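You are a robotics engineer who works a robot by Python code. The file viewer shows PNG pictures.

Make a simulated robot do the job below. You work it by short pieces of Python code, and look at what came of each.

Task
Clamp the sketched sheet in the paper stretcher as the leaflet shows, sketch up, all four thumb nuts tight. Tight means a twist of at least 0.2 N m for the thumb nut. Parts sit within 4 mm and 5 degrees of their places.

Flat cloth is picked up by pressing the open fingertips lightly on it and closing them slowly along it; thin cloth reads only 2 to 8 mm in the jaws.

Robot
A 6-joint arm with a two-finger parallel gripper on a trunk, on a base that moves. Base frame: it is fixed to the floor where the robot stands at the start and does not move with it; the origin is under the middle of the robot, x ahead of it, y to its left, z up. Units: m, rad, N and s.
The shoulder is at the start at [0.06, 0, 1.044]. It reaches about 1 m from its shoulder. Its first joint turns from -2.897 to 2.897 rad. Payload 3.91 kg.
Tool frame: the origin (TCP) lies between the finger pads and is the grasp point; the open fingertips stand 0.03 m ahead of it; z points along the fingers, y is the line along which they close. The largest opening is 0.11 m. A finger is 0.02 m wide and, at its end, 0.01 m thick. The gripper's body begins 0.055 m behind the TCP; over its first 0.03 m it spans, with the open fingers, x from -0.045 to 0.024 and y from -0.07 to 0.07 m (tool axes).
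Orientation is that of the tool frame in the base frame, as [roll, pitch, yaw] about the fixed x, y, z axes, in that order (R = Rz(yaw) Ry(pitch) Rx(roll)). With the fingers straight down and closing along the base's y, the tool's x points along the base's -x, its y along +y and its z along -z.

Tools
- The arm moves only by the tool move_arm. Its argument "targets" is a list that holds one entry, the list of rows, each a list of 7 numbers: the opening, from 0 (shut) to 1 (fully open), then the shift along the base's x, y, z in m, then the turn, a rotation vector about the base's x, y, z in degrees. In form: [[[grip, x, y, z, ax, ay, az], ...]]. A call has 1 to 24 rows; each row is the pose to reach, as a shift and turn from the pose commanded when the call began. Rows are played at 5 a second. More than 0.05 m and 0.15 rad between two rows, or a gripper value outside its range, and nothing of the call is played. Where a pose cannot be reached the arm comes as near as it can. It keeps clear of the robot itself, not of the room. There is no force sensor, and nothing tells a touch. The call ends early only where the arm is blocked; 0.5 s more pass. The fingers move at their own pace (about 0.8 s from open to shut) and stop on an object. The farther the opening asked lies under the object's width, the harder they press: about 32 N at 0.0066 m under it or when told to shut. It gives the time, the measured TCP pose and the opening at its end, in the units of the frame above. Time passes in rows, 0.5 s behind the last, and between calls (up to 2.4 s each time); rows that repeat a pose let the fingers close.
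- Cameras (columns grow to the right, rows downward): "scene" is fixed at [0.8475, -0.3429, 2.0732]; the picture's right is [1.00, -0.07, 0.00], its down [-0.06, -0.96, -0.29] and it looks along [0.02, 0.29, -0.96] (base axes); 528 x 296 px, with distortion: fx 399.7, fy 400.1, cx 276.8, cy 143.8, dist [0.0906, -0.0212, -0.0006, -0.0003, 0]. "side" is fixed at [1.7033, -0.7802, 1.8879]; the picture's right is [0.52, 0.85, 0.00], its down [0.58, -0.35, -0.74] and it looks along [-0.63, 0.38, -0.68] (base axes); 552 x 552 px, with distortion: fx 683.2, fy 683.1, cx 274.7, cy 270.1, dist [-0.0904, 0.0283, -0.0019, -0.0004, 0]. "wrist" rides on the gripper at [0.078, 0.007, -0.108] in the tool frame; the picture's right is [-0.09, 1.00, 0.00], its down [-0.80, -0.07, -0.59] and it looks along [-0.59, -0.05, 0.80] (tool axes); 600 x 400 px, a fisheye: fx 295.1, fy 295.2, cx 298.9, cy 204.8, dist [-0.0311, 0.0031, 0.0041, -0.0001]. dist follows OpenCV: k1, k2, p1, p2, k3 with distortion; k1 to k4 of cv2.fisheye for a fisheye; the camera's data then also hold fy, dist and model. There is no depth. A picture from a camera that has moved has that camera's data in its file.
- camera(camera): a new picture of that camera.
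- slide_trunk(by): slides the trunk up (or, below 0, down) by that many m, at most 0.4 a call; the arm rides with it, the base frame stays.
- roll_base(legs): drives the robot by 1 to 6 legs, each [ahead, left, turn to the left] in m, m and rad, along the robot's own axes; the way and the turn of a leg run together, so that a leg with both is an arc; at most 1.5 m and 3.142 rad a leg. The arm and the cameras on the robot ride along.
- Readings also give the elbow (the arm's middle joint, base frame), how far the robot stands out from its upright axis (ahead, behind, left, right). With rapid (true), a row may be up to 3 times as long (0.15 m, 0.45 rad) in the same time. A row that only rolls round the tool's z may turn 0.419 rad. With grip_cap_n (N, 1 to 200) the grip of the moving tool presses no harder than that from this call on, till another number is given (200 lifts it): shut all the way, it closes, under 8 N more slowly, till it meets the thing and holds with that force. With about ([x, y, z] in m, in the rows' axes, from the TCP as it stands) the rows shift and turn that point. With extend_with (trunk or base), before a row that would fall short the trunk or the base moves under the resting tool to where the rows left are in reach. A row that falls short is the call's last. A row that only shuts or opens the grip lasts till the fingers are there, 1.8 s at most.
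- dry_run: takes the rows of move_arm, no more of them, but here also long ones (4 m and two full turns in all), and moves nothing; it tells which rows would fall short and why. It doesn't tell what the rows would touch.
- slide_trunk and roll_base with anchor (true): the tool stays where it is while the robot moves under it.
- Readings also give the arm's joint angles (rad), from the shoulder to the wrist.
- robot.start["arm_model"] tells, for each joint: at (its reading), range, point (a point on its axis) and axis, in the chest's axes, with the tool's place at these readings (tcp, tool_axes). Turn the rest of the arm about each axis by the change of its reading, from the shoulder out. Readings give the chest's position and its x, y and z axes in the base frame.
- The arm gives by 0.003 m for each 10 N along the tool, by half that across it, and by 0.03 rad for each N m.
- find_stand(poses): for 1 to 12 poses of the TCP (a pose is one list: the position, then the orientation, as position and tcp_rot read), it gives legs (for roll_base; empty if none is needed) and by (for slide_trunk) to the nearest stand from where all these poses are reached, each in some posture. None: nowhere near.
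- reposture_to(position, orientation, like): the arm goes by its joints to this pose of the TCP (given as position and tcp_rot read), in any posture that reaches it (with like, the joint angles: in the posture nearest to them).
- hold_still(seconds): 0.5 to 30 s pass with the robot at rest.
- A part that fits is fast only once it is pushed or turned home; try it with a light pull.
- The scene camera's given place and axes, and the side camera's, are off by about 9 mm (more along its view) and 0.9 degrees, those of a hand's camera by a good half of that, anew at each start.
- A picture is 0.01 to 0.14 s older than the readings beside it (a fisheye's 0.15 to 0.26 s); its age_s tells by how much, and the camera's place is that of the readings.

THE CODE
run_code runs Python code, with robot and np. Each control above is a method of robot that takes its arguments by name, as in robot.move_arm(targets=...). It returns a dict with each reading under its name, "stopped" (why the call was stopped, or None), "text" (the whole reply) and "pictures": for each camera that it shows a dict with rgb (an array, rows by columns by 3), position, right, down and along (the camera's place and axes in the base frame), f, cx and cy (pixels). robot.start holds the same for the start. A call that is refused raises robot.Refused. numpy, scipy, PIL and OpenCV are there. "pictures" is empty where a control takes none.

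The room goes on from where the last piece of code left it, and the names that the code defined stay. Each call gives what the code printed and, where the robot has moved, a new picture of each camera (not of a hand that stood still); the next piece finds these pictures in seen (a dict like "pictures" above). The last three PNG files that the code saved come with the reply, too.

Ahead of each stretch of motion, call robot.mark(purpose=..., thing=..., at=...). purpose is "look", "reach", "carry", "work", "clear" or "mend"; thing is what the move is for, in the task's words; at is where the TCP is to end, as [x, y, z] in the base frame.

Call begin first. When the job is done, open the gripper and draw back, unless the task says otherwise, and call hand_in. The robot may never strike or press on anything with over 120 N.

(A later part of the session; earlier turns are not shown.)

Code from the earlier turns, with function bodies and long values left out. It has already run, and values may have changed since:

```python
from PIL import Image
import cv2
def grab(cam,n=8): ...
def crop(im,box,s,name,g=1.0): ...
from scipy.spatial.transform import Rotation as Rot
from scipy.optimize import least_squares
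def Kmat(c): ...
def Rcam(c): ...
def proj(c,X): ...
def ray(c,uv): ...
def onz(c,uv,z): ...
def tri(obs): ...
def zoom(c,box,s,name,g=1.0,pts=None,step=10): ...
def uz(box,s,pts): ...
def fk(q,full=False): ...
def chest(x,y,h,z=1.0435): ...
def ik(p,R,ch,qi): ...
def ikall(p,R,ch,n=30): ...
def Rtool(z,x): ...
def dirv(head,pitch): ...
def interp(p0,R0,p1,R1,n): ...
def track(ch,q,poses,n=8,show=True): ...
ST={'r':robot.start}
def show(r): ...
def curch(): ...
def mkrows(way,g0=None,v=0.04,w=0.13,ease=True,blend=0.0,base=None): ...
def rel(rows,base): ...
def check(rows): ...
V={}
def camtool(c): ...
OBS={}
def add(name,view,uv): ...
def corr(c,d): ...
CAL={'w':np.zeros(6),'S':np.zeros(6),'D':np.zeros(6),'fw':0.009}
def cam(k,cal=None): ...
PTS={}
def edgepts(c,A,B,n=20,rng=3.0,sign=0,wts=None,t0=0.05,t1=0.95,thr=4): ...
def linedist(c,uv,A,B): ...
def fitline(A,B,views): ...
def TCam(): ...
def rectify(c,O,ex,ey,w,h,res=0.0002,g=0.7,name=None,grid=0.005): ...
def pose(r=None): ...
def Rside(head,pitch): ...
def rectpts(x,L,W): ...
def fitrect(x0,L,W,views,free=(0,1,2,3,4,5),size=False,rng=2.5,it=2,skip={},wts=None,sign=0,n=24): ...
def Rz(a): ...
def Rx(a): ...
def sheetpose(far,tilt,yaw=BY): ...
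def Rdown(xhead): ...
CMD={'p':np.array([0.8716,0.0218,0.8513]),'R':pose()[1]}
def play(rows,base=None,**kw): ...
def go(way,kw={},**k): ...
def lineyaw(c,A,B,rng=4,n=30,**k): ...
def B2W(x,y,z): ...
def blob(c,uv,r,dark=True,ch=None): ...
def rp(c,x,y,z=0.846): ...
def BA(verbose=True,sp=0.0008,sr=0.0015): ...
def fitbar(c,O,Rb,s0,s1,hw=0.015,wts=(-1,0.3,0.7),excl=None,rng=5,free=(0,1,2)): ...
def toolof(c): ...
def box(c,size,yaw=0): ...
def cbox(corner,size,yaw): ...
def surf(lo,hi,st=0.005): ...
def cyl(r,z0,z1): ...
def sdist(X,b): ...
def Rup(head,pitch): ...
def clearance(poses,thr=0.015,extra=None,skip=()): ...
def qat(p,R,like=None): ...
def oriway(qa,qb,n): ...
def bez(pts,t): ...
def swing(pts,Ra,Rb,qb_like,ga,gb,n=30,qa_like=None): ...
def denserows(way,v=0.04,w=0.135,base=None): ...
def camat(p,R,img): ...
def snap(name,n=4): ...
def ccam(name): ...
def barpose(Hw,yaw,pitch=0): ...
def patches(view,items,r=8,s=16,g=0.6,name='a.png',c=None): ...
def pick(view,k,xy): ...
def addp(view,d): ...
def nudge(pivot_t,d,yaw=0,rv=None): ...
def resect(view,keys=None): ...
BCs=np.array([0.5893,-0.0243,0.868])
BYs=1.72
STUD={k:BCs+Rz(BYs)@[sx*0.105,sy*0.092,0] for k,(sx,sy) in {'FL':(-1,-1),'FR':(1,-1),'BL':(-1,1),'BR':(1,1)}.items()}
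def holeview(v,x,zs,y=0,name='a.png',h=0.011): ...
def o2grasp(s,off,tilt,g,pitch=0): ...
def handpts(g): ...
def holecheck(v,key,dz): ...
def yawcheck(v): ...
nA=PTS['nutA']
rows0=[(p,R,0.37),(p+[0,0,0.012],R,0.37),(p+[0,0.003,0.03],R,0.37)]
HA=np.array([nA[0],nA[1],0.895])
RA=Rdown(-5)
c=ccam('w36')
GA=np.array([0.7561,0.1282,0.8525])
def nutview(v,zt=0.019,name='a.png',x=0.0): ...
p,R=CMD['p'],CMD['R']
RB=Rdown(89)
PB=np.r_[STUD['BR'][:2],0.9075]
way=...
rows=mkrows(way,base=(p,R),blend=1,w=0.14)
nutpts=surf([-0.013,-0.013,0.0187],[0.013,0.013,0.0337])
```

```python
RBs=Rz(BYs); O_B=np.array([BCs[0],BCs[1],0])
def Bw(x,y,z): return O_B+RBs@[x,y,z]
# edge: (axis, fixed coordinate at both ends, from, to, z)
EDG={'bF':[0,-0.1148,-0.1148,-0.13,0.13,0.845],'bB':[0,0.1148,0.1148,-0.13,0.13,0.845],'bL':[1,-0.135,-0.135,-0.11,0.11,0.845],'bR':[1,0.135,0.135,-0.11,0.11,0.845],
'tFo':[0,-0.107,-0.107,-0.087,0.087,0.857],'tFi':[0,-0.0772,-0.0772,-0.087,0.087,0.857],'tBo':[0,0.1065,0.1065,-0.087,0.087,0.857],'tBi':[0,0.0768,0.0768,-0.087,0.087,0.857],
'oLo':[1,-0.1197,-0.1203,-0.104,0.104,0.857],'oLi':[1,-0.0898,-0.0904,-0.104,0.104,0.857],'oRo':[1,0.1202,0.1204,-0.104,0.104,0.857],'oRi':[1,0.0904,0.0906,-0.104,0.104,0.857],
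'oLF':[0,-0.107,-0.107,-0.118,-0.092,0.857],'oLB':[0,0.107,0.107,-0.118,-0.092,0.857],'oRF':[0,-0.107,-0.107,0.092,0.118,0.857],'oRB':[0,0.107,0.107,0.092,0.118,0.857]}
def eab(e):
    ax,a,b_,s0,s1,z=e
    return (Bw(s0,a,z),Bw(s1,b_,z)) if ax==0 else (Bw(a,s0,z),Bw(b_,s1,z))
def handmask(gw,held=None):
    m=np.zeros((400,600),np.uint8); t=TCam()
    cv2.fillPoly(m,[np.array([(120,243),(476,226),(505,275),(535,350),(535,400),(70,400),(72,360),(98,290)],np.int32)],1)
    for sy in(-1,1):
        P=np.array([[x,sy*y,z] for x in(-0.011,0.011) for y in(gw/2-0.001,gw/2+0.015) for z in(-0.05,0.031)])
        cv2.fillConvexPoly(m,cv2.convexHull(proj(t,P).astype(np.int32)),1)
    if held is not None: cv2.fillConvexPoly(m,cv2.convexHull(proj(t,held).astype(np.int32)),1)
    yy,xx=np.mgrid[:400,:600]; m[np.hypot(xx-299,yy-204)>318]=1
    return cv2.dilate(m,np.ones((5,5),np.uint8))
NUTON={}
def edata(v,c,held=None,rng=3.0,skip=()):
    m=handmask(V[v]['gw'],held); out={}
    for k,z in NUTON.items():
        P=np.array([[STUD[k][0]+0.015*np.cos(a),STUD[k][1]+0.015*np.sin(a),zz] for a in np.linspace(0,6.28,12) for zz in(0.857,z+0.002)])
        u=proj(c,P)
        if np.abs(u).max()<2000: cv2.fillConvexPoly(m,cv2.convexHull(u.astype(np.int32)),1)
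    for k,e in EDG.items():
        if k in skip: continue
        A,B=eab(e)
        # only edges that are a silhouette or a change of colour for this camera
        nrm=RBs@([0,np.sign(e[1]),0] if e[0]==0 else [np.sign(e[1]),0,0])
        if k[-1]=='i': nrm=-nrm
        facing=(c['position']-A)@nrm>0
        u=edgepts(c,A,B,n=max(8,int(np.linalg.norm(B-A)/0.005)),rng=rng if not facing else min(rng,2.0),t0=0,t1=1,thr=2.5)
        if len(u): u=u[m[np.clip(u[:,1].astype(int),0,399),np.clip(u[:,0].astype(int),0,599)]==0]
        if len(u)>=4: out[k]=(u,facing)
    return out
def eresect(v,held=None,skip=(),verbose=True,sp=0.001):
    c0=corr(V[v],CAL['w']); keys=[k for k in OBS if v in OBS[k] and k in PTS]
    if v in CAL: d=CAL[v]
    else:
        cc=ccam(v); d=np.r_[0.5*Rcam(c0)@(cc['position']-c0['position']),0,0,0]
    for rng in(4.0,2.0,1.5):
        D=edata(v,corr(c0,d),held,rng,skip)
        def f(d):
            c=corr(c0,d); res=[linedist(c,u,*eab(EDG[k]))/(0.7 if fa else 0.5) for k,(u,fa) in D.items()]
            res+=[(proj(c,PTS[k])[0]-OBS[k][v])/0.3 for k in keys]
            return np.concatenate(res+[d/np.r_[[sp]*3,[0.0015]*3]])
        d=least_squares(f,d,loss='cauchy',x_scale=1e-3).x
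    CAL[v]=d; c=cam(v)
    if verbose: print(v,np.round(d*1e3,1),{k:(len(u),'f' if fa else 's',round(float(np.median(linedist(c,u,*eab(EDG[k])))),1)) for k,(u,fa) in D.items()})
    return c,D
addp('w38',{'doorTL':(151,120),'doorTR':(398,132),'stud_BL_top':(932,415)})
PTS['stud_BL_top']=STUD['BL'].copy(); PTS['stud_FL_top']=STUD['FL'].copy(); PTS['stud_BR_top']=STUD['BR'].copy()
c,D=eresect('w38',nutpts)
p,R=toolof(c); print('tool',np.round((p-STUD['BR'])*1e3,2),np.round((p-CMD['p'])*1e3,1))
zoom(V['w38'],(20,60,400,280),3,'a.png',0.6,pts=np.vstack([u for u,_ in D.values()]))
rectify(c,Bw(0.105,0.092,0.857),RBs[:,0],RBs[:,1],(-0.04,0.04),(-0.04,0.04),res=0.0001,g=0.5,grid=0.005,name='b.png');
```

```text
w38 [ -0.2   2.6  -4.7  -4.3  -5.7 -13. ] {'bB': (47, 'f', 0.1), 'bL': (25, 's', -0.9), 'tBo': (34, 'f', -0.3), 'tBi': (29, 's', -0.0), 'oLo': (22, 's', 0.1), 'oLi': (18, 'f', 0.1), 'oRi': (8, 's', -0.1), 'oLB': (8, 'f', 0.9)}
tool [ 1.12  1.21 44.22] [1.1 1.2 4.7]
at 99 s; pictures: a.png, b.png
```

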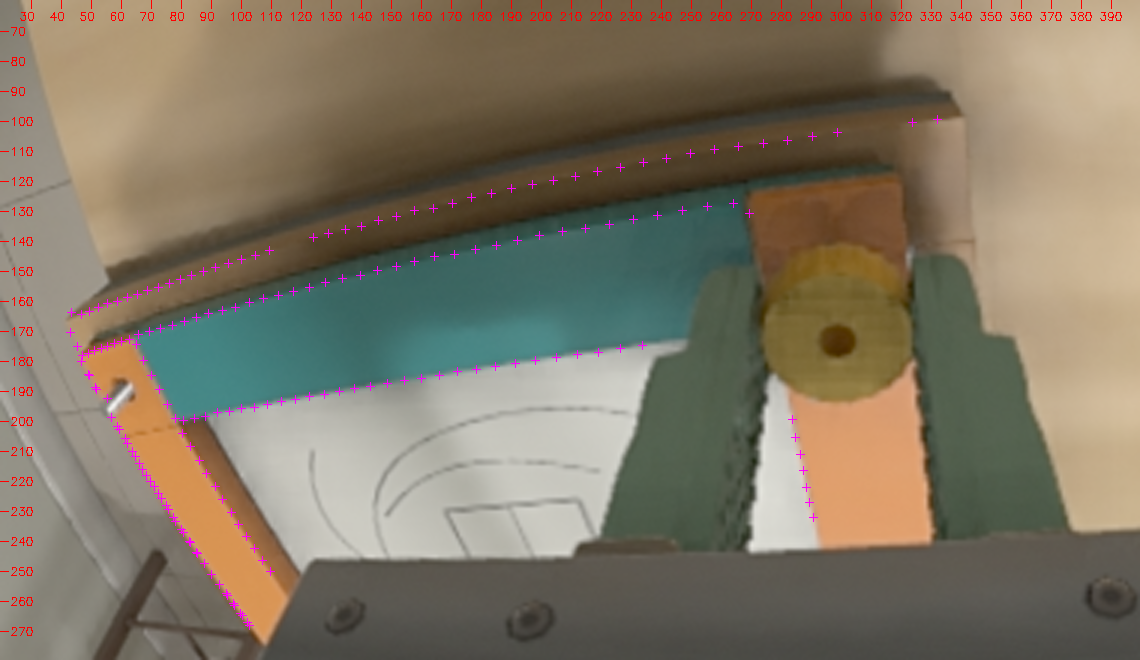

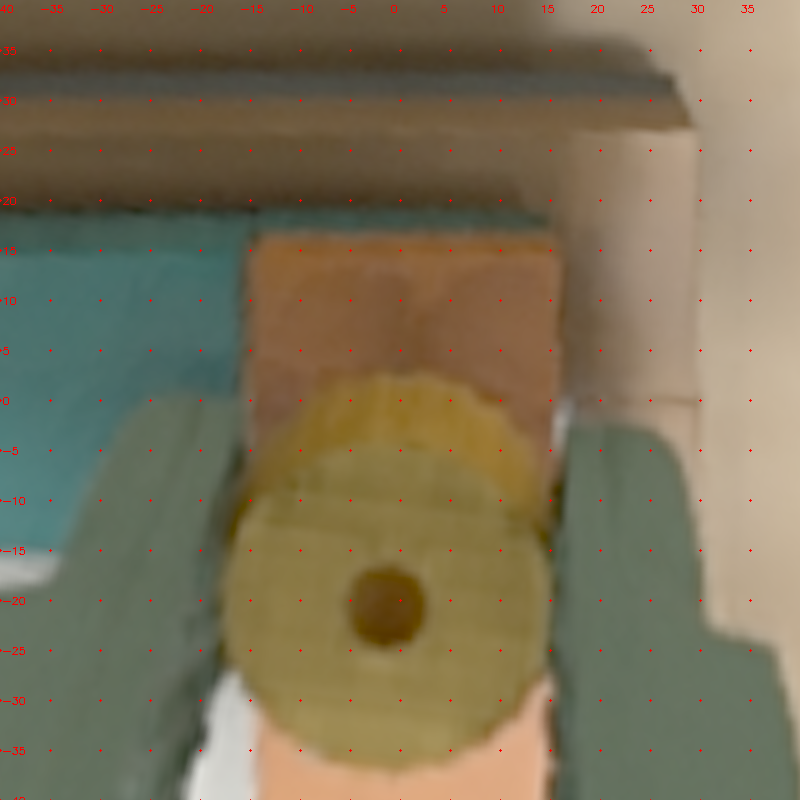

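```python
del CAL['w38']
def edgereport(c,v,held=None,rng=5):
    D=edata(v,c,held,rng)
    for k,(u,fa) in D.items():
        e=EDG[k]; X=(onz(c,u,e[5])-O_B)@RBs; s=X[:,e[0]]; t=X[:,1-e[0]]-(e[1]+(e[2]-e[1])*(s-e[3])/(e[4]-e[3]))
        f=least_squares(lambda x:(x[0]+x[1]*(s-s.mean())-t)*1e3,[np.median(t),0],loss='cauchy',f_scale=0.15).x
        print(k,'f' if fa else 's',len(u),'s %.0f..%.0f'%(s.min()*1e3,s.max()*1e3),'off %.2f..%.2f'%tuple((f[0]+f[1]*(np.array([s.min(),s.max()])-s.mean()))*1e3))
c=ccam('w38'); edgereport(c,'w38',nutpts)
for k in('doorTL','doorTR','stud_BL_top'): print(k,np.round((onz(c,OBS[k]['w38'],PTS[k][2])[0]-PTS[k])*1e3,1))
rectify(c,Bw(0,0,0.857),RBs[:,0],RBs[:,1],(-0.145,0.145),(-0.03,0.13),res=0.00025,g=0.5,grid=0.01,name='a.png');
rectify(c,Bw(0.105,0.092,0.857),RBs[:,0],RBs[:,1],(-0.04,0.04),(-0.04,0.04),res=0.0001,g=0.5,grid=0.005,name='b.png');
for v in('w35','w36','w37'):
    print(v); edgereport(ccam(v),v)
```

```text
bB f 33 s -130..130 off -2.72..0.51
bL s 27 s -27..110 off -0.89..-1.99
bR s 5 s 89..110 off -1.01..-1.94
tBo f 34 s -87..87 off -1.41..0.47
tBi s 29 s -88..61 off -0.97..0.45
oLo s 23 s -10..104 off 1.48..0.90
oLi f 19 s 11..104 off 1.57..0.83
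oRi s 8 s 26..104 off -0.55..-2.06
oLB f 4 s -119..-107 off -1.75..1.25
doorTL [1.2 0.3 0. ]
doorTR [ 0.2 -0.5  0. ]
stud_BL_top [ 0.7 -2.4  0. ]
w35
bF s 41 s -78..130 off -0.46..0.52
bL s 32 s -52..112 off -0.59..-2.40
bR s 13 s -110..-47 off -1.72..-1.26
tFo f 31 s -71..87 off -0.70..-0.16
tFi s 34 s -87..87 off -1.26..-0.59
oLo s 31 s -52..104 off 4.04..2.83
oLi f 7 s 50..86 off 3.10..3.06
oRo s 14 s -104..5 off -1.15..-1.41
oRi s 10 s -104..-57 off -0.13..-0.40
oLB s 4 s -117..-103 off -3.83..-4.51
oRF f 8 s 92..118 off 0.33..0.55
w36
bF s 39 s -112..130 off -12.80..-9.86
bR f 34 s -109..89 off 2.05..0.03
tFo s 33 s -84..87 off 0.00..0.00
tFi f 25 s -41..87 off -1.30..0.31
oRo f 37 s -102..83 off 2.11..-0.42
oRi s 24 s -102..16 off 1.99..0.66
oRF s 6 s 92..118 off 0.42..0.69
w37
bF s 12 s -77..85 off 15.73..13.56
bR f 36 s -78..105 off 0.70..0.49
tFo s 32 s -86..78 off 0.94..1.82
tFi f 26 s -43..88 off 1.34..2.03
oRo f 22 s -72..37 off 0.79..0.60
oRi s 22 s -98..16 off 0.84..0.74
at 99 s; pictures: a.png, b.png
```

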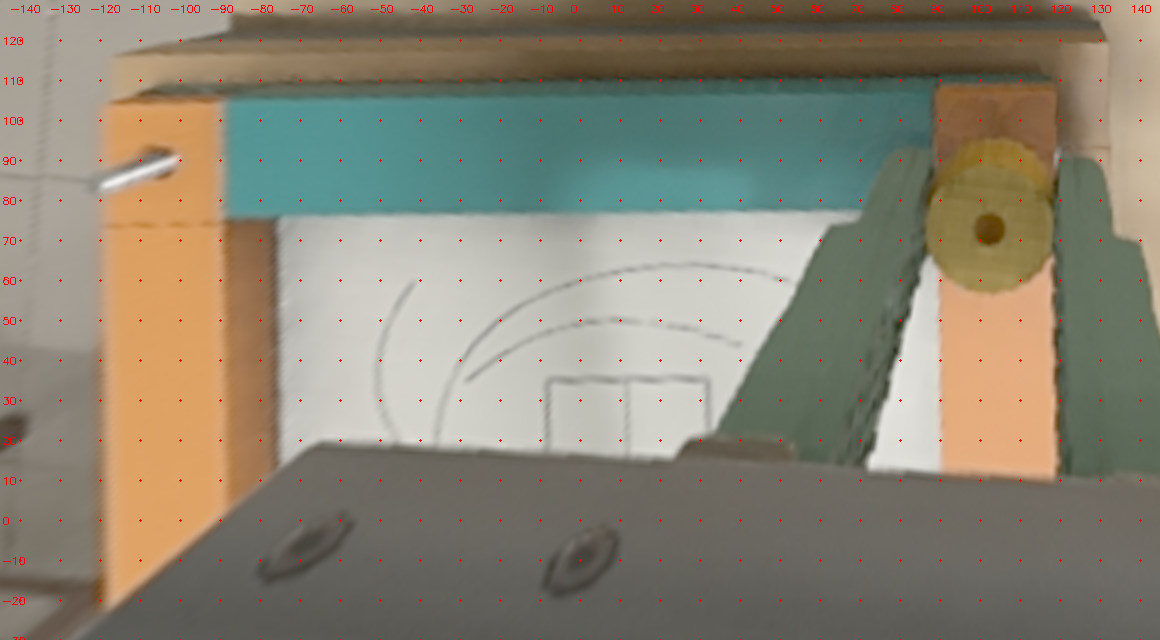

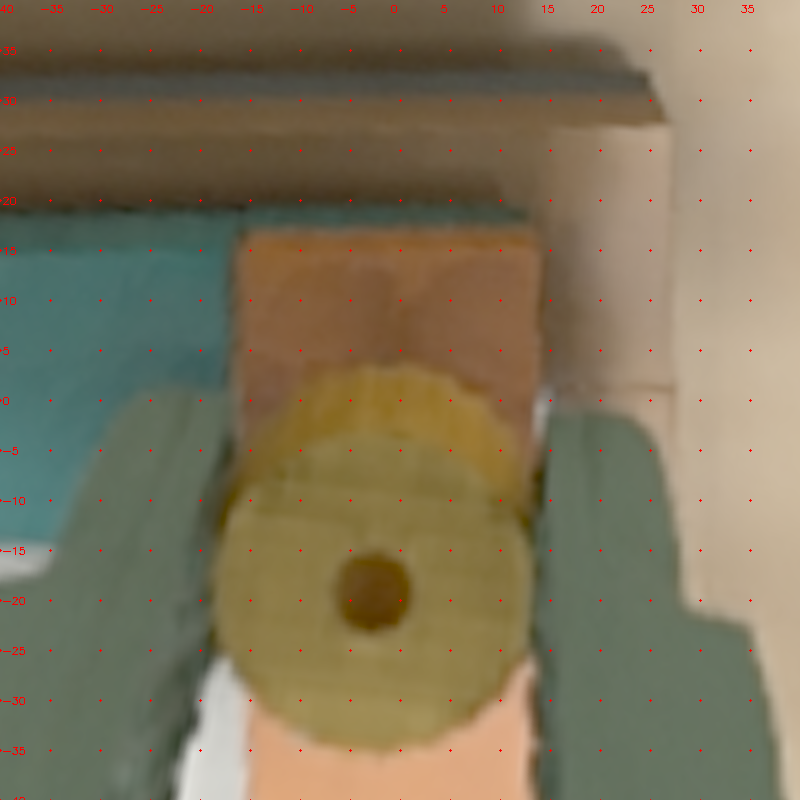

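```python
V['S38']=grab('scene',6); V['D38']=grab('side',6)
def boardshift(vs,ref=('S0','D0'),ks=('bF','bB','bL','bR')):
    for v in list(ref)+list(vs):
        c=cam(v); out=[]
        for k in ks:
            A,B=eab(EDG[k]); z=0.8195 if (k in('bF','bR')) else 0.845
            A[2]=B[2]=z
            o=lineyaw(c,A,B,rng=1.5,n=40) ; out.append('%s %.1f %.1f (%d,%.2f)'%(k,o['offA'],o['offB'],o['n'],o['sd']))
        print(v,out)
try: boardshift(['S38','D38'],ks=('bF','bR'))
except Exception as e: print(e)
a=V['D0']['frgb'][165:275,225:375]; b_=V['D38']['frgb'][165:275,225:375]
g=lambda x:cv2.resize(x.mean(2)/x.mean(),None,fx=7,fy=7,interpolation=cv2.INTER_CUBIC)
Image.fromarray(np.clip(np.dstack([g(a),g(b_),g(b_)])*120,0,255).astype(np.uint8)).save('a.png')
a=V['S0']['frgb'][120:210,140:245]; b_=V['S38']['frgb'][120:210,140:245]
Image.fromarray(np.clip(np.dstack([g(a),g(b_),g(b_)])*120,0,255).astype(np.uint8)).save('b.png')
```

```text
S0 ['bF 3.7 4.2 (12,0.24)', 'bR 3.2 2.9 (36,0.40)']
D0 ['bF 1.5 1.0 (40,0.09)', 'bR 2.9 1.4 (31,0.24)']
S38 ['bF -0.9 -2.0 (21,0.49)', 'bR -0.5 -0.2 (34,1.65)']
D38 ['bF 1.5 0.9 (40,0.12)', 'bR 2.8 1.8 (40,0.27)']
at 99 s; pictures: a.png, b.png
```

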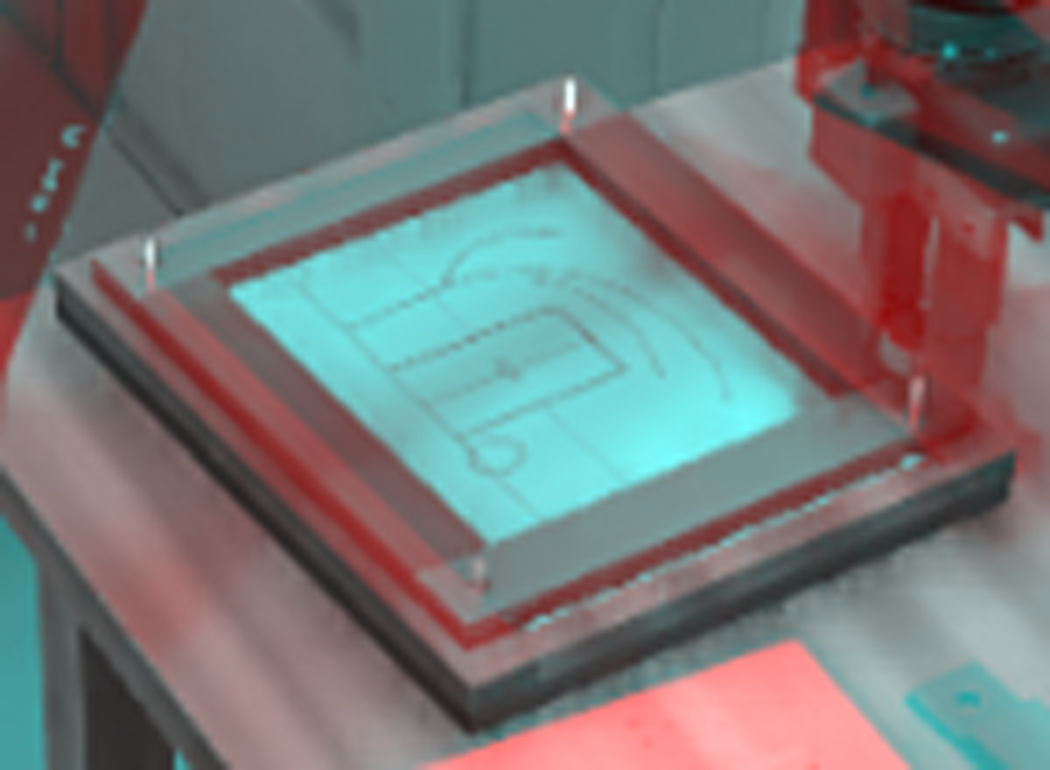

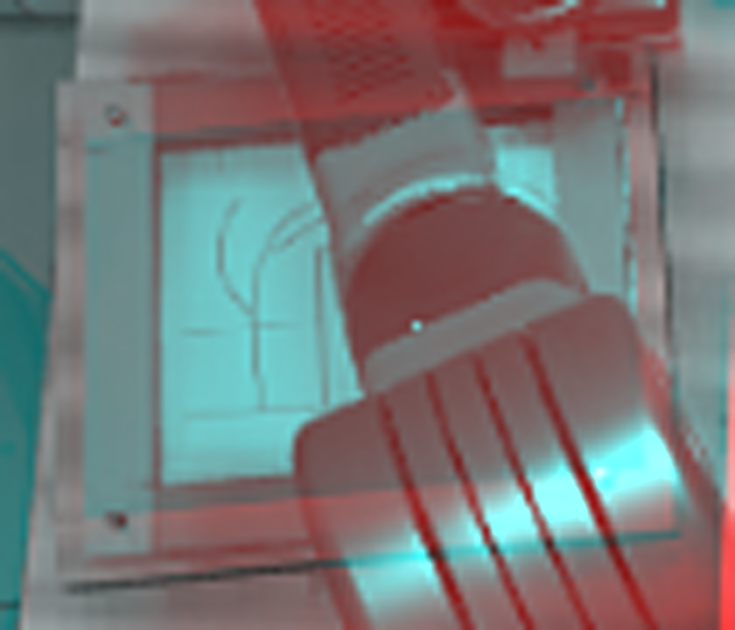

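```python
def fkpose(r=None):
    r=r or ST['r']; a,b_=fk(np.array(r['joint angles'])); ch=(np.array(r['chest position']),np.array(r['chest axes']).T); return ch[0]+ch[1]@a,ch[1]@b_
print('fk-cmd',np.round((fkpose()[0]-CMD['p'])*1e3,1))
p1=CMD['p']+[-0.0008,0.0007,-0.002]; R=CMD['R']
r=play([(p1,R,0),(p1-[0,0,0.003],R,0),(p1-[0,0,0.0055],R,0),(p1-[0,0,0.008],R,0)])
print(CMD['p'],'fk-cmd',np.round((fkpose()[0]-CMD['p'])*1e3,1))
snap('w39'); V['D39']=grab('side',4); c=ccam('w39')
o1=rectify(c,Bw(0.105,0.092,0.857),RBs[:,0],RBs[:,1],(-0.035,0.035),(-0.04,0.04),res=0.0001,g=0.5,grid=0.005,name='a.png')
nutview('w39',name='b.png')
zoom(V['D39'],(330,180,385,240),14,'c.png',0.7,pts=proj(cam('D30'),[STUD[k]+[0,0,z] for z in(0,0.015) for k in('BR',)]))
```

```text
fk-cmd [-0.9 -1.2 -0.4]
{'stopped': None, 'time': 100.1, 'position': [0.6907, 0.0706, 0.8973], 'tcp_rot': [3.14, 0.007, 1.546], 'grip_width': 0.0256, 'joint angles': [-1.134, 0.953, 0.0, 1.169, 0.002, 1.025, -2.737], 'robot x, y, heading': [0.8172, -0.5561, 0.817]}
miss cam [-0.73 -0.63  0.2  -0.43  0.08 -0.32] reading [ 0.  -0.9 -0.2]
[0.6906913  0.07151014 0.8975    ] fk-cmd [-1.  -1.   0.2]
at 100 s; pictures: scene, wrist, side, a.png, b.png, c.png
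```

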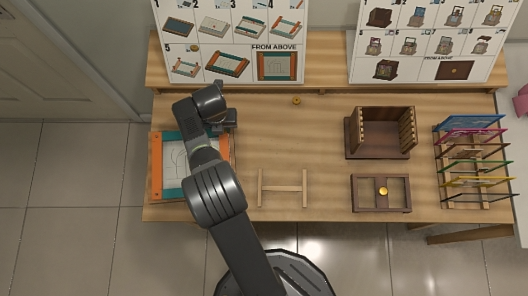

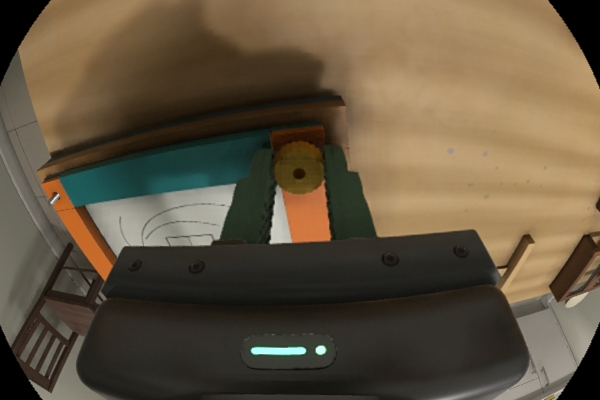

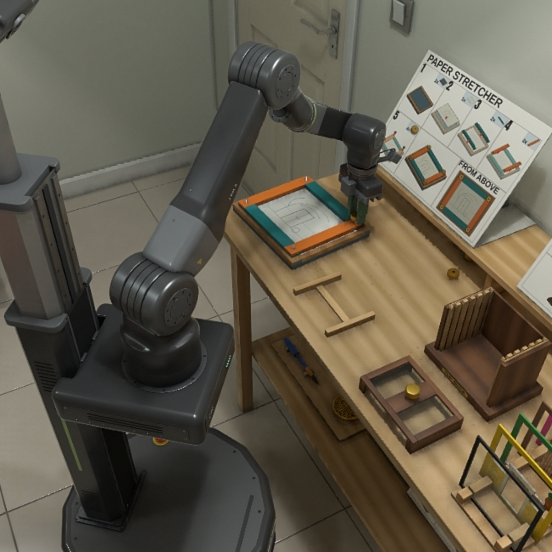

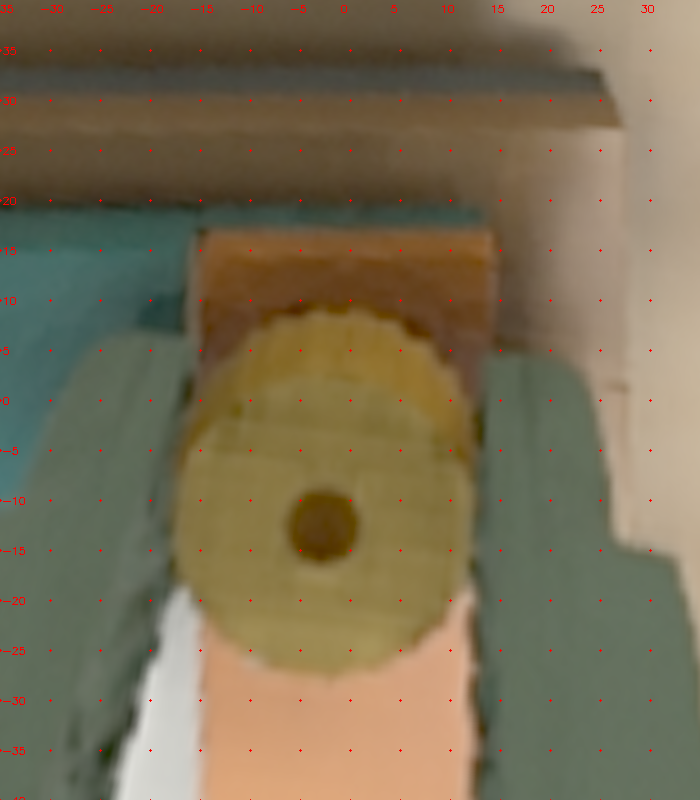

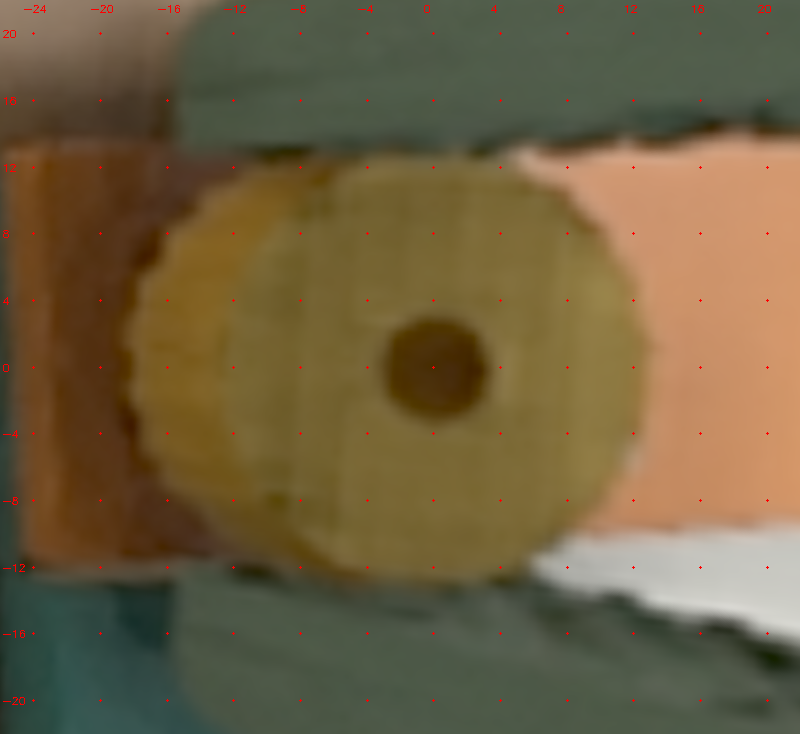

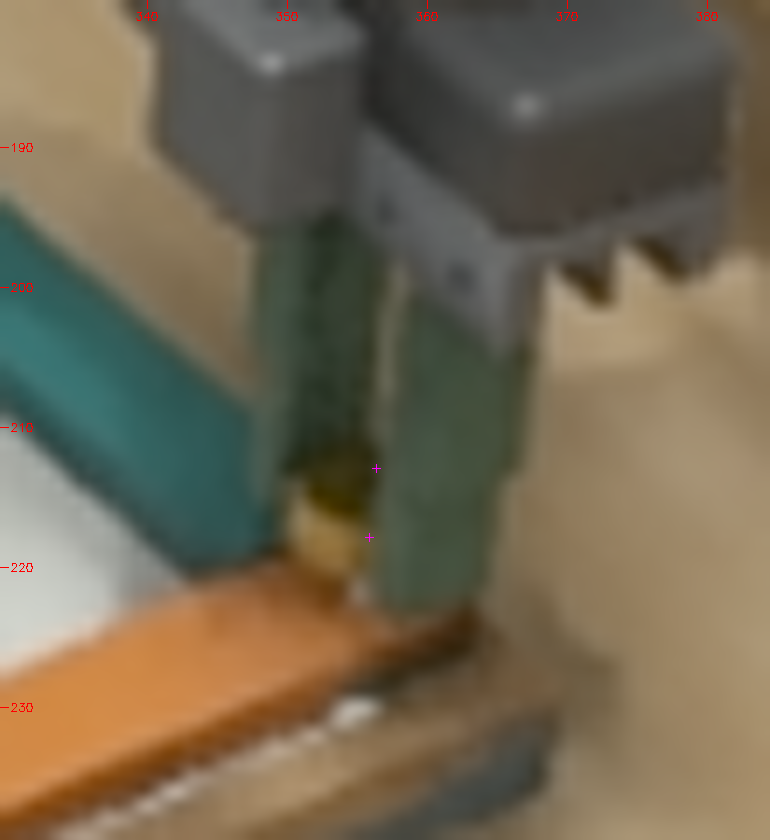

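```python
robot.mark(purpose='work',thing='thumb nut',at=[float(CMD['p'][0]),float(CMD['p'][1]),0.891])
def status():
    a,b_=fkpose(); print('cmd z %.4f'%CMD['p'][2],'fk-cmd',np.round((a-CMD['p'])*1e3,1),'fk rot',np.round(Rot.from_matrix(b_@CMD['R'].T).as_rotvec(degrees=True),2))
p1=CMD['p']-[0,0,0.0025]; r=play([(p1,CMD['R'],0),(p1,CMD['R'],0)]); status()
snap('w40')
def shiftz(va,vb,name='a.png'):
    Image.fromarray(np.hstack([rectify(ccam(v),Bw(0.105,0.092,0.857),RBs[:,0],RBs[:,1],(-0.03,0.03),(-0.035,0.04),res=0.00011,g=0.5,grid=0.005) for v in(va,vb)])).save(name)
shiftz('w39','w40')
```

```text
{'stopped': None, 'time': 100.6, 'position': [0.6896, 0.069, 0.8951], 'tcp_rot': [3.138, 0.005, 1.547], 'grip_width': 0.0253, 'joint angles': [-1.134, 0.955, 0.0, 1.173, 0.002, 1.018, -2.735], 'robot x, y, heading': [0.8172, -0.5561, 0.817]}
miss cam [-0.96  0.25  0.96 -0.34  0.02 -0.35] reading [-1.1 -2.5  0.1]
cmd z 0.8950 fk-cmd [-0.7 -1.3  0. ] fk rot [-0.42 -0.12 -0.42]
at 101 s; pictures: scene, wrist, side, a.png
```

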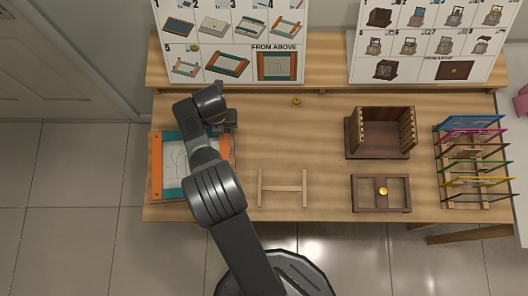

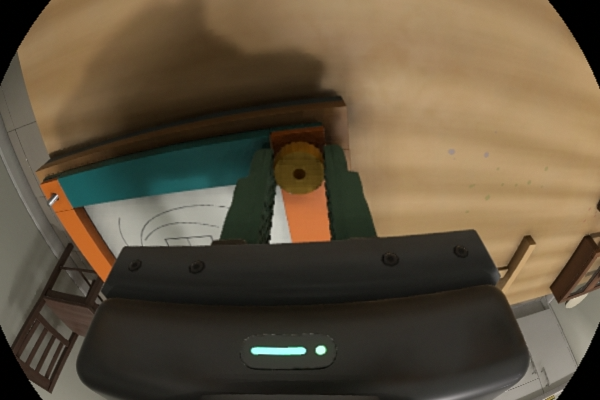

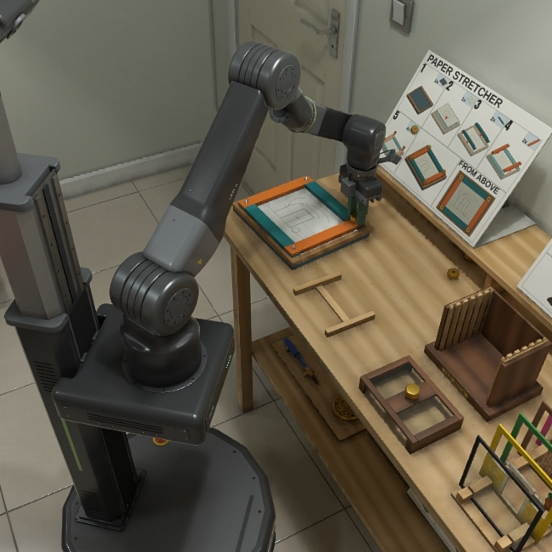

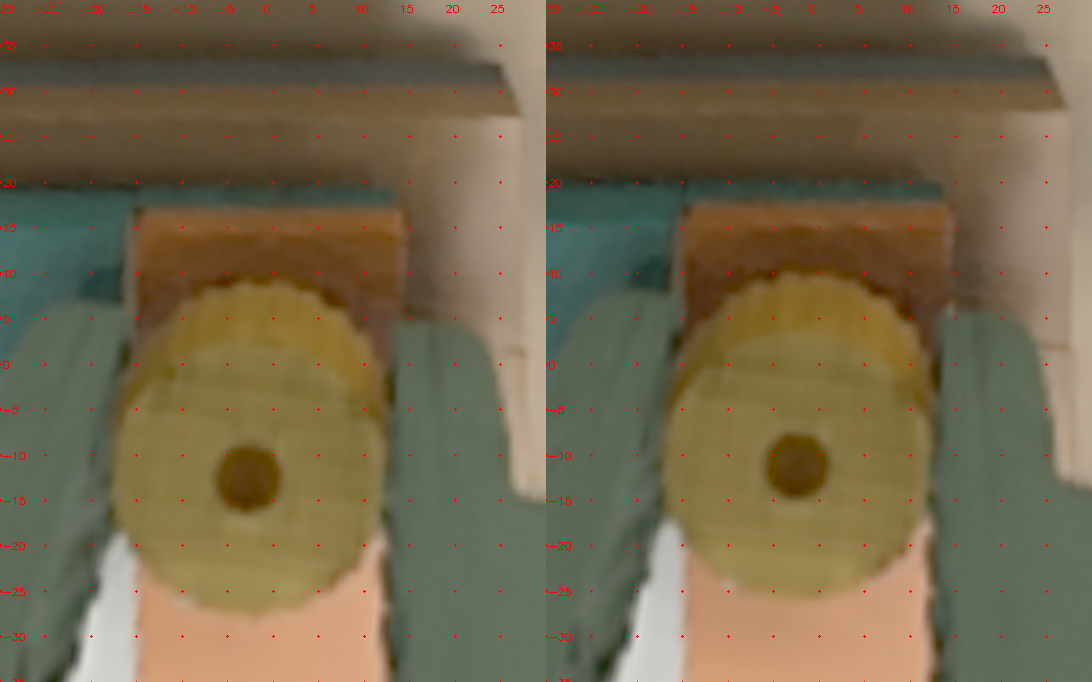

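```python
def roll(deg,step=23.0,g=0,dz=0,tail=0,**kw):
    n=int(np.ceil(abs(deg)/step)); p,R=CMD['p'].copy(),CMD['R'].copy()
    rows=[(p,Rz(-deg*(i+1)/n)@R,g) for i in range(n)]
    if dz: rows=[(p+[0,0,dz],R,g)]+[(a+[0,0,dz],b_,c_) for a,b_,c_ in rows]
    rows+=[rows[-1]]*tail
    r=play(rows,**kw); status(); return r
r=roll(115)
snap('w41'); V['D41']=grab('side',4)
nutview('w41',name='b.png')
zoom(V['D41'],(330,180,385,240),14,'c.png',0.7,pts=proj(cam('D30'),[STUD[k]+[0,0,z] for z in(0,0.015) for k in('BR',)]))
```

```text
{'stopped': None, 'time': 102.1, 'position': [0.6897, 0.069, 0.8948], 'tcp_rot': [-3.14, -0.007, -0.458], 'grip_width': 0.0247, 'joint angles': [-1.136, 0.955, 0.0, 1.176, -0.005, 1.012, -0.724], 'robot x, y, heading': [0.8172, -0.5561, 0.817]}
miss cam [ 0.08  0.61 -0.23 -0.08 -0.32 -0.17] reading [-1.  -2.5 -0.2]
cmd z 0.8950 fk-cmd [-0.6 -1.  -0.5] fk rot [-0.13 -0.35 -0.31]
at 102 s; pictures: scene, wrist, side, b.png, c.png
```

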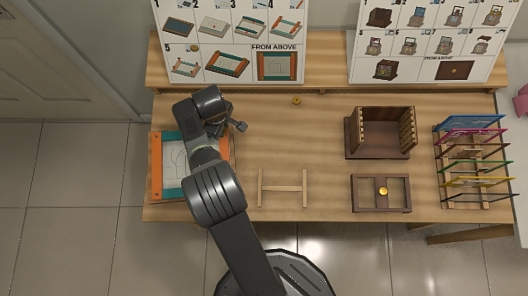

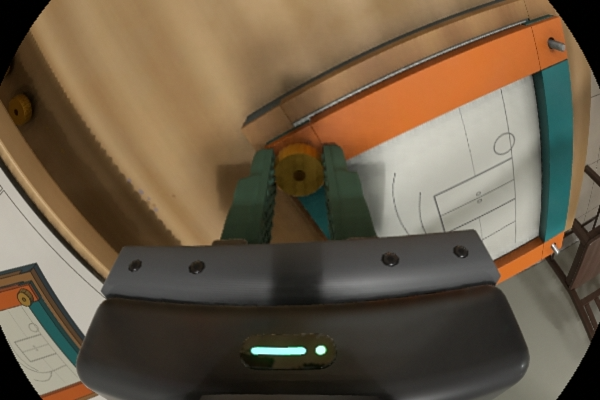

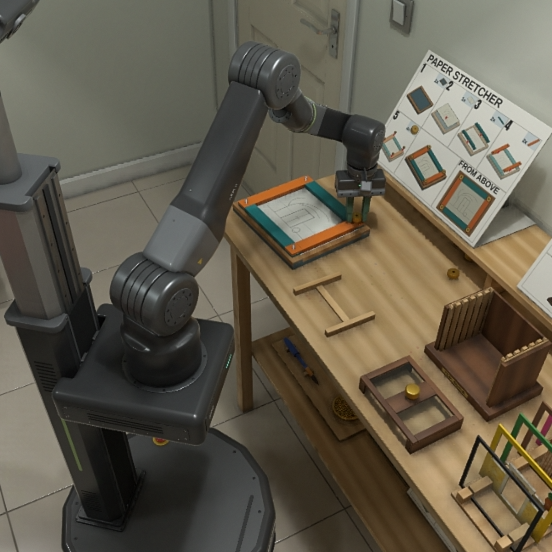

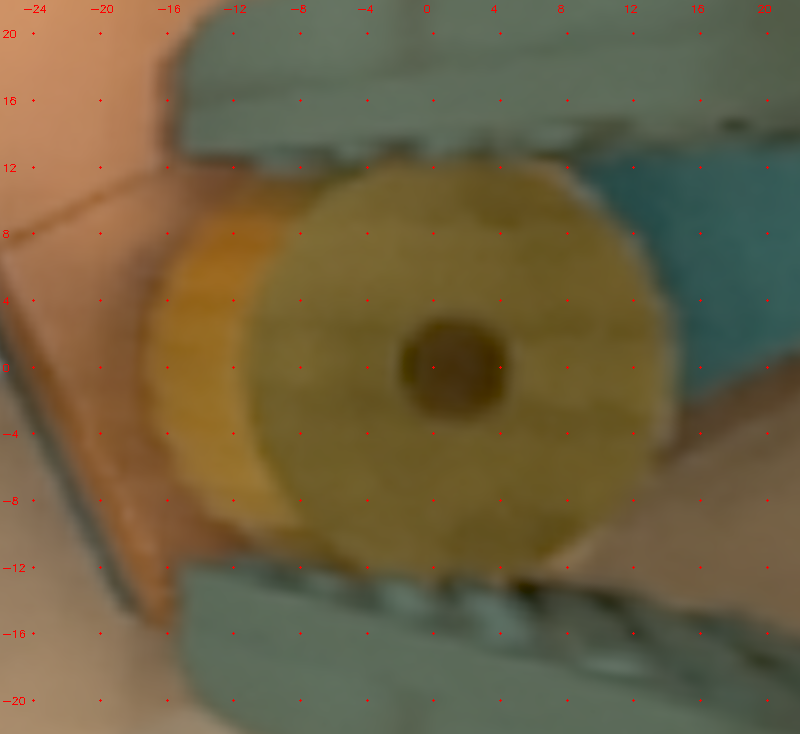

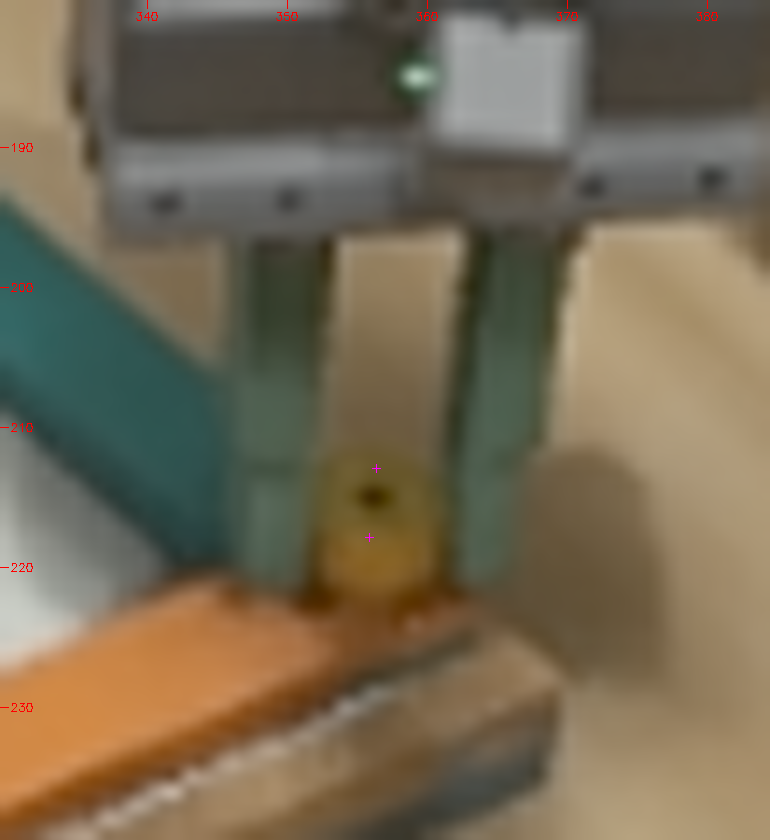

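```python
r=roll(115,dz=-0.001)
snap('w42'); V['D42']=grab('side',4)
nutview('w42',name='b.png')
zoom(V['D42'],(330,180,385,240),14,'c.png',0.7,pts=proj(cam('D30'),[STUD[k]+[0,0,z] for z in(0.004,0.009) for k in('BR',)]))
```

```text
{'stopped': None, 'time': 103.7, 'position': [0.6888, 0.0705, 0.8942], 'tcp_rot': [-3.14, -0.003, -2.465], 'grip_width': 0.0246, 'joint angles': [-1.134, 0.955, 0.0, 1.173, 0.003, 1.016, 1.276], 'robot x, y, heading': [0.8171, -0.5561, 0.817]}
miss cam [-1.66 -0.17  0.53 -0.32  0.11 -0.2 ] reading [-1.9 -1.   0.2]
cmd z 0.8940 fk-cmd [-2.6 -1.1 -0.8] fk rot [-0.32 -0.06 -0.24]
at 104 s; pictures: scene, wrist, side, b.png, c.png
```

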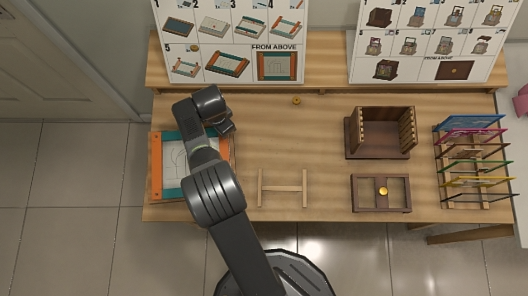

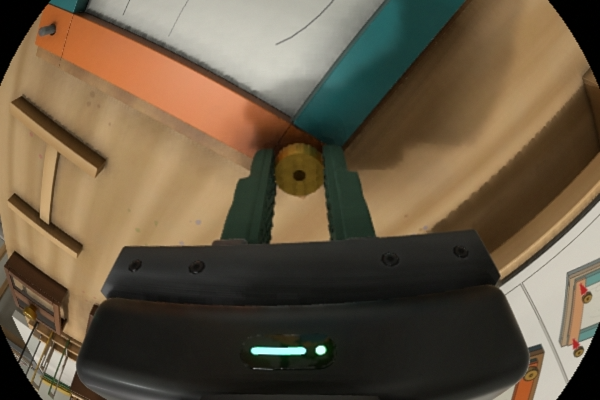

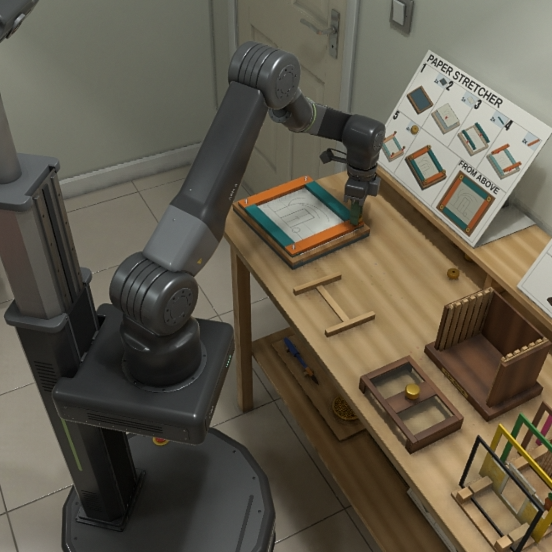

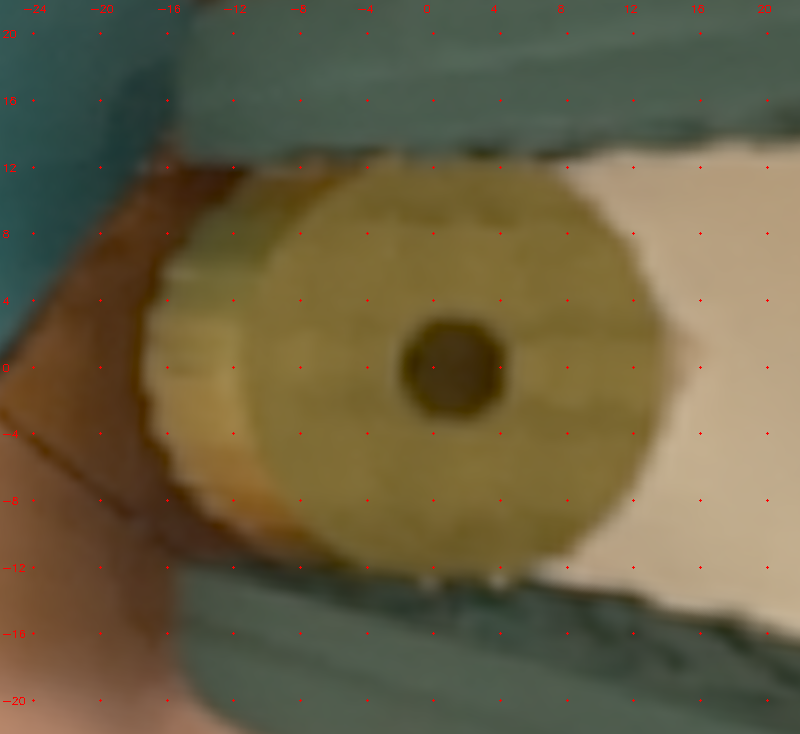

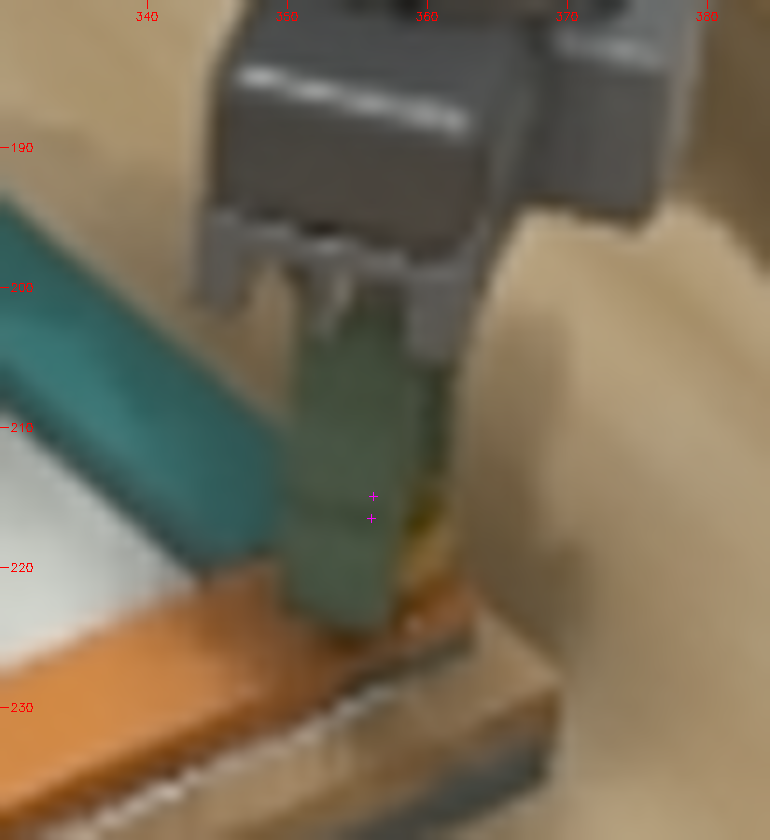

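```python
r=roll(92,dz=-0.0008)
snap('w43'); V['D43']=grab('side',4)
nutview('w43',name='b.png')
zoom(V['D43'],(330,180,385,240),14,'c.png',0.7,pts=proj(cam('D30'),[STUD[k]+[0,0,z] for z in(0.004,0.009) for k in('BR',)]))
```

```text
{'stopped': None, 'time': 105.1, 'position': [0.6889, 0.0718, 0.8936], 'tcp_rot': [-3.138, -0.002, 2.211], 'grip_width': 0.0246, 'joint angles': [-1.134, 0.956, 0.0, 1.171, 0.003, 1.012, 2.882], 'robot x, y, heading': [0.8172, -0.556, 0.817]}
miss cam [-1.49  1.33  0.73 -0.05  0.18 -0.29] reading [-1.8  0.3  0.4]
cmd z 0.8932 fk-cmd [-2.7  0.8 -0.2] fk rot [-0.07  0.05 -0.29]
at 105 s; pictures: scene, wrist, side, b.png, c.png
```

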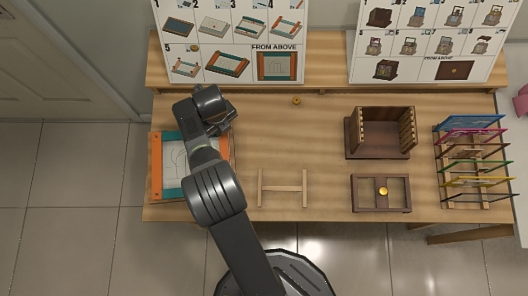

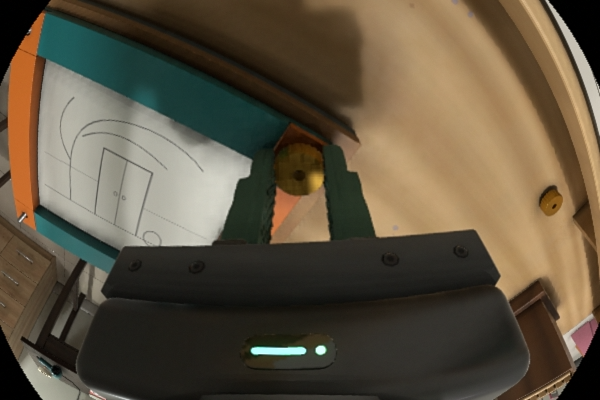

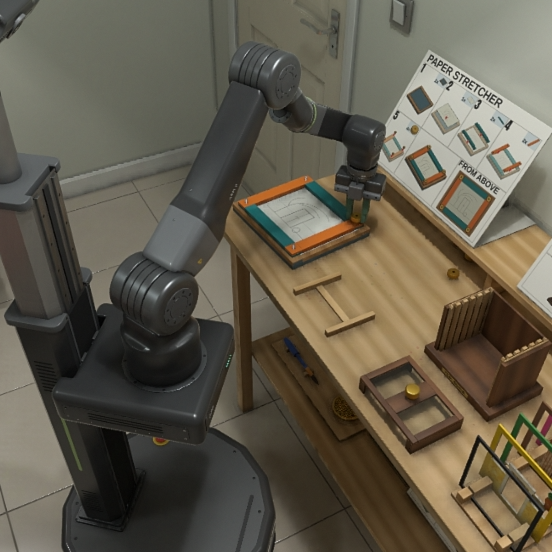

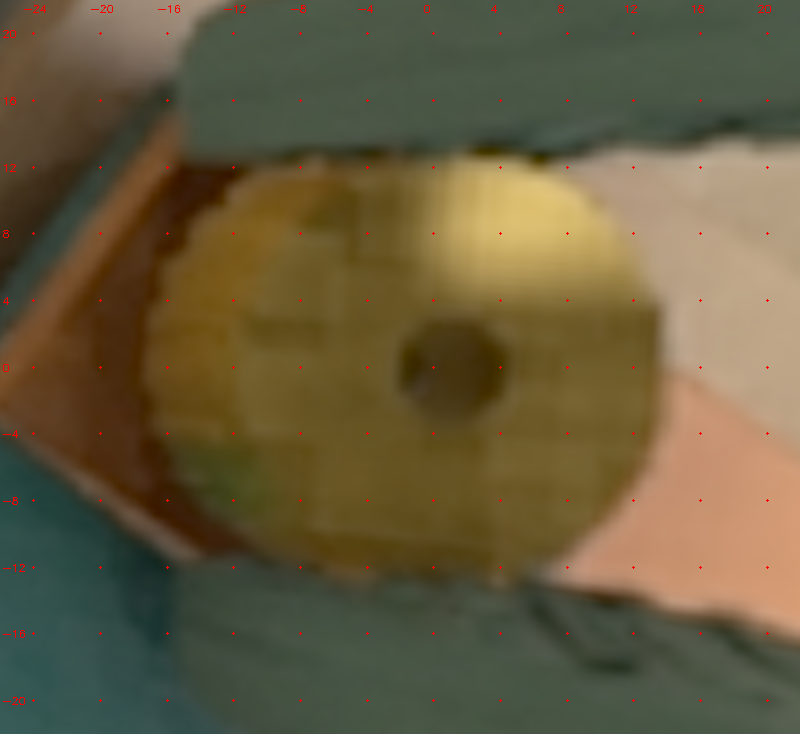

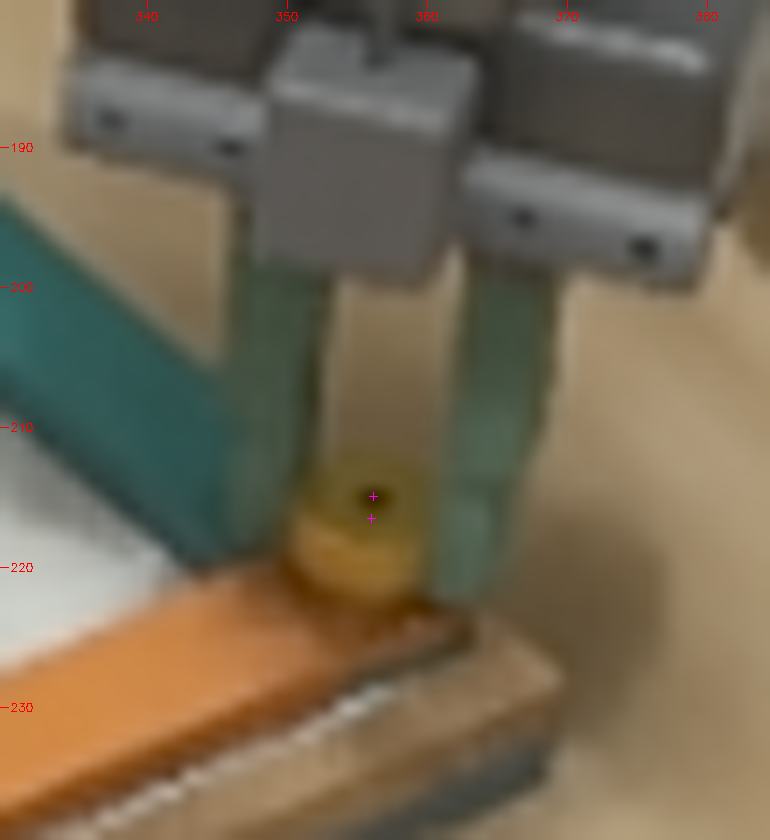

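```python
for v in('D41','D43'): print(v,blob(V[v],(356.2,215),2.2))
GO=0.034/0.11
def rewind(shift=(0,0,0),to=-2.88):
    deg=np.degrees(ST['r']['joint angles'][6]-to); p,R=CMD['p'].copy(),CMD['R'].copy(); p1=p+np.array(shift)
    n=int(np.ceil(deg/23.7))
    rows=[(p,R,GO),(p1,R,GO)] if np.any(shift) else [(p,R,GO)]
    rows+=[(p1,Rz(deg*(i+1)/n)@R,GO) for i in range(n)]
    return play(rows)
def stroke(deg=None,to=2.88,**kw):
    deg=deg or np.degrees(to-ST['r']['joint angles'][6]); p,R=CMD['p'].copy(),CMD['R'].copy(); n=int(np.ceil(deg/23.7))
    rows=[(p,R,0)]+[(p,Rz(-deg*(i+1)/n)@R,0) for i in range(n)]
    r=play(rows,**kw); status(); return r
r=rewind((-0.0007,0.0003,-0.0005)); status()
snap('w44'); V['D44']=grab('side',4)
nutview('w44',name='b.png')
zoom(V['D44'],(330,180,385,240),14,'c.png',0.7,pts=proj(cam('D30'),[STUD[k]+[0,0,z] for z in(0.004,0.009) for k in('BR',)]))
```

```text
D41 [356.28089528 215.08275632]
D43 [356.17861456 215.38766318]
{'stopped': None, 'time': 109.3, 'position': [0.6893, 0.0715, 0.8929], 'tcp_rot': [3.141, 0.003, 1.697], 'grip_width': 0.0337, 'joint angles': [-1.136, 0.958, 0.0, 1.171, 0.0, 1.012, -2.883], 'robot x, y, heading': [0.8172, -0.5561, 0.817]}
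miss cam [-0.52 -1.3  -0.06 -0.1  -0.01  0.04] reading [-0.7 -0.3  0.2]
cmd z 0.8927 fk-cmd [-2.2  0.7 -0.8] fk rot [-0.11 -0.11  0.1 ]
at 109 s; pictures: scene, wrist, side, b.png, c.png
```

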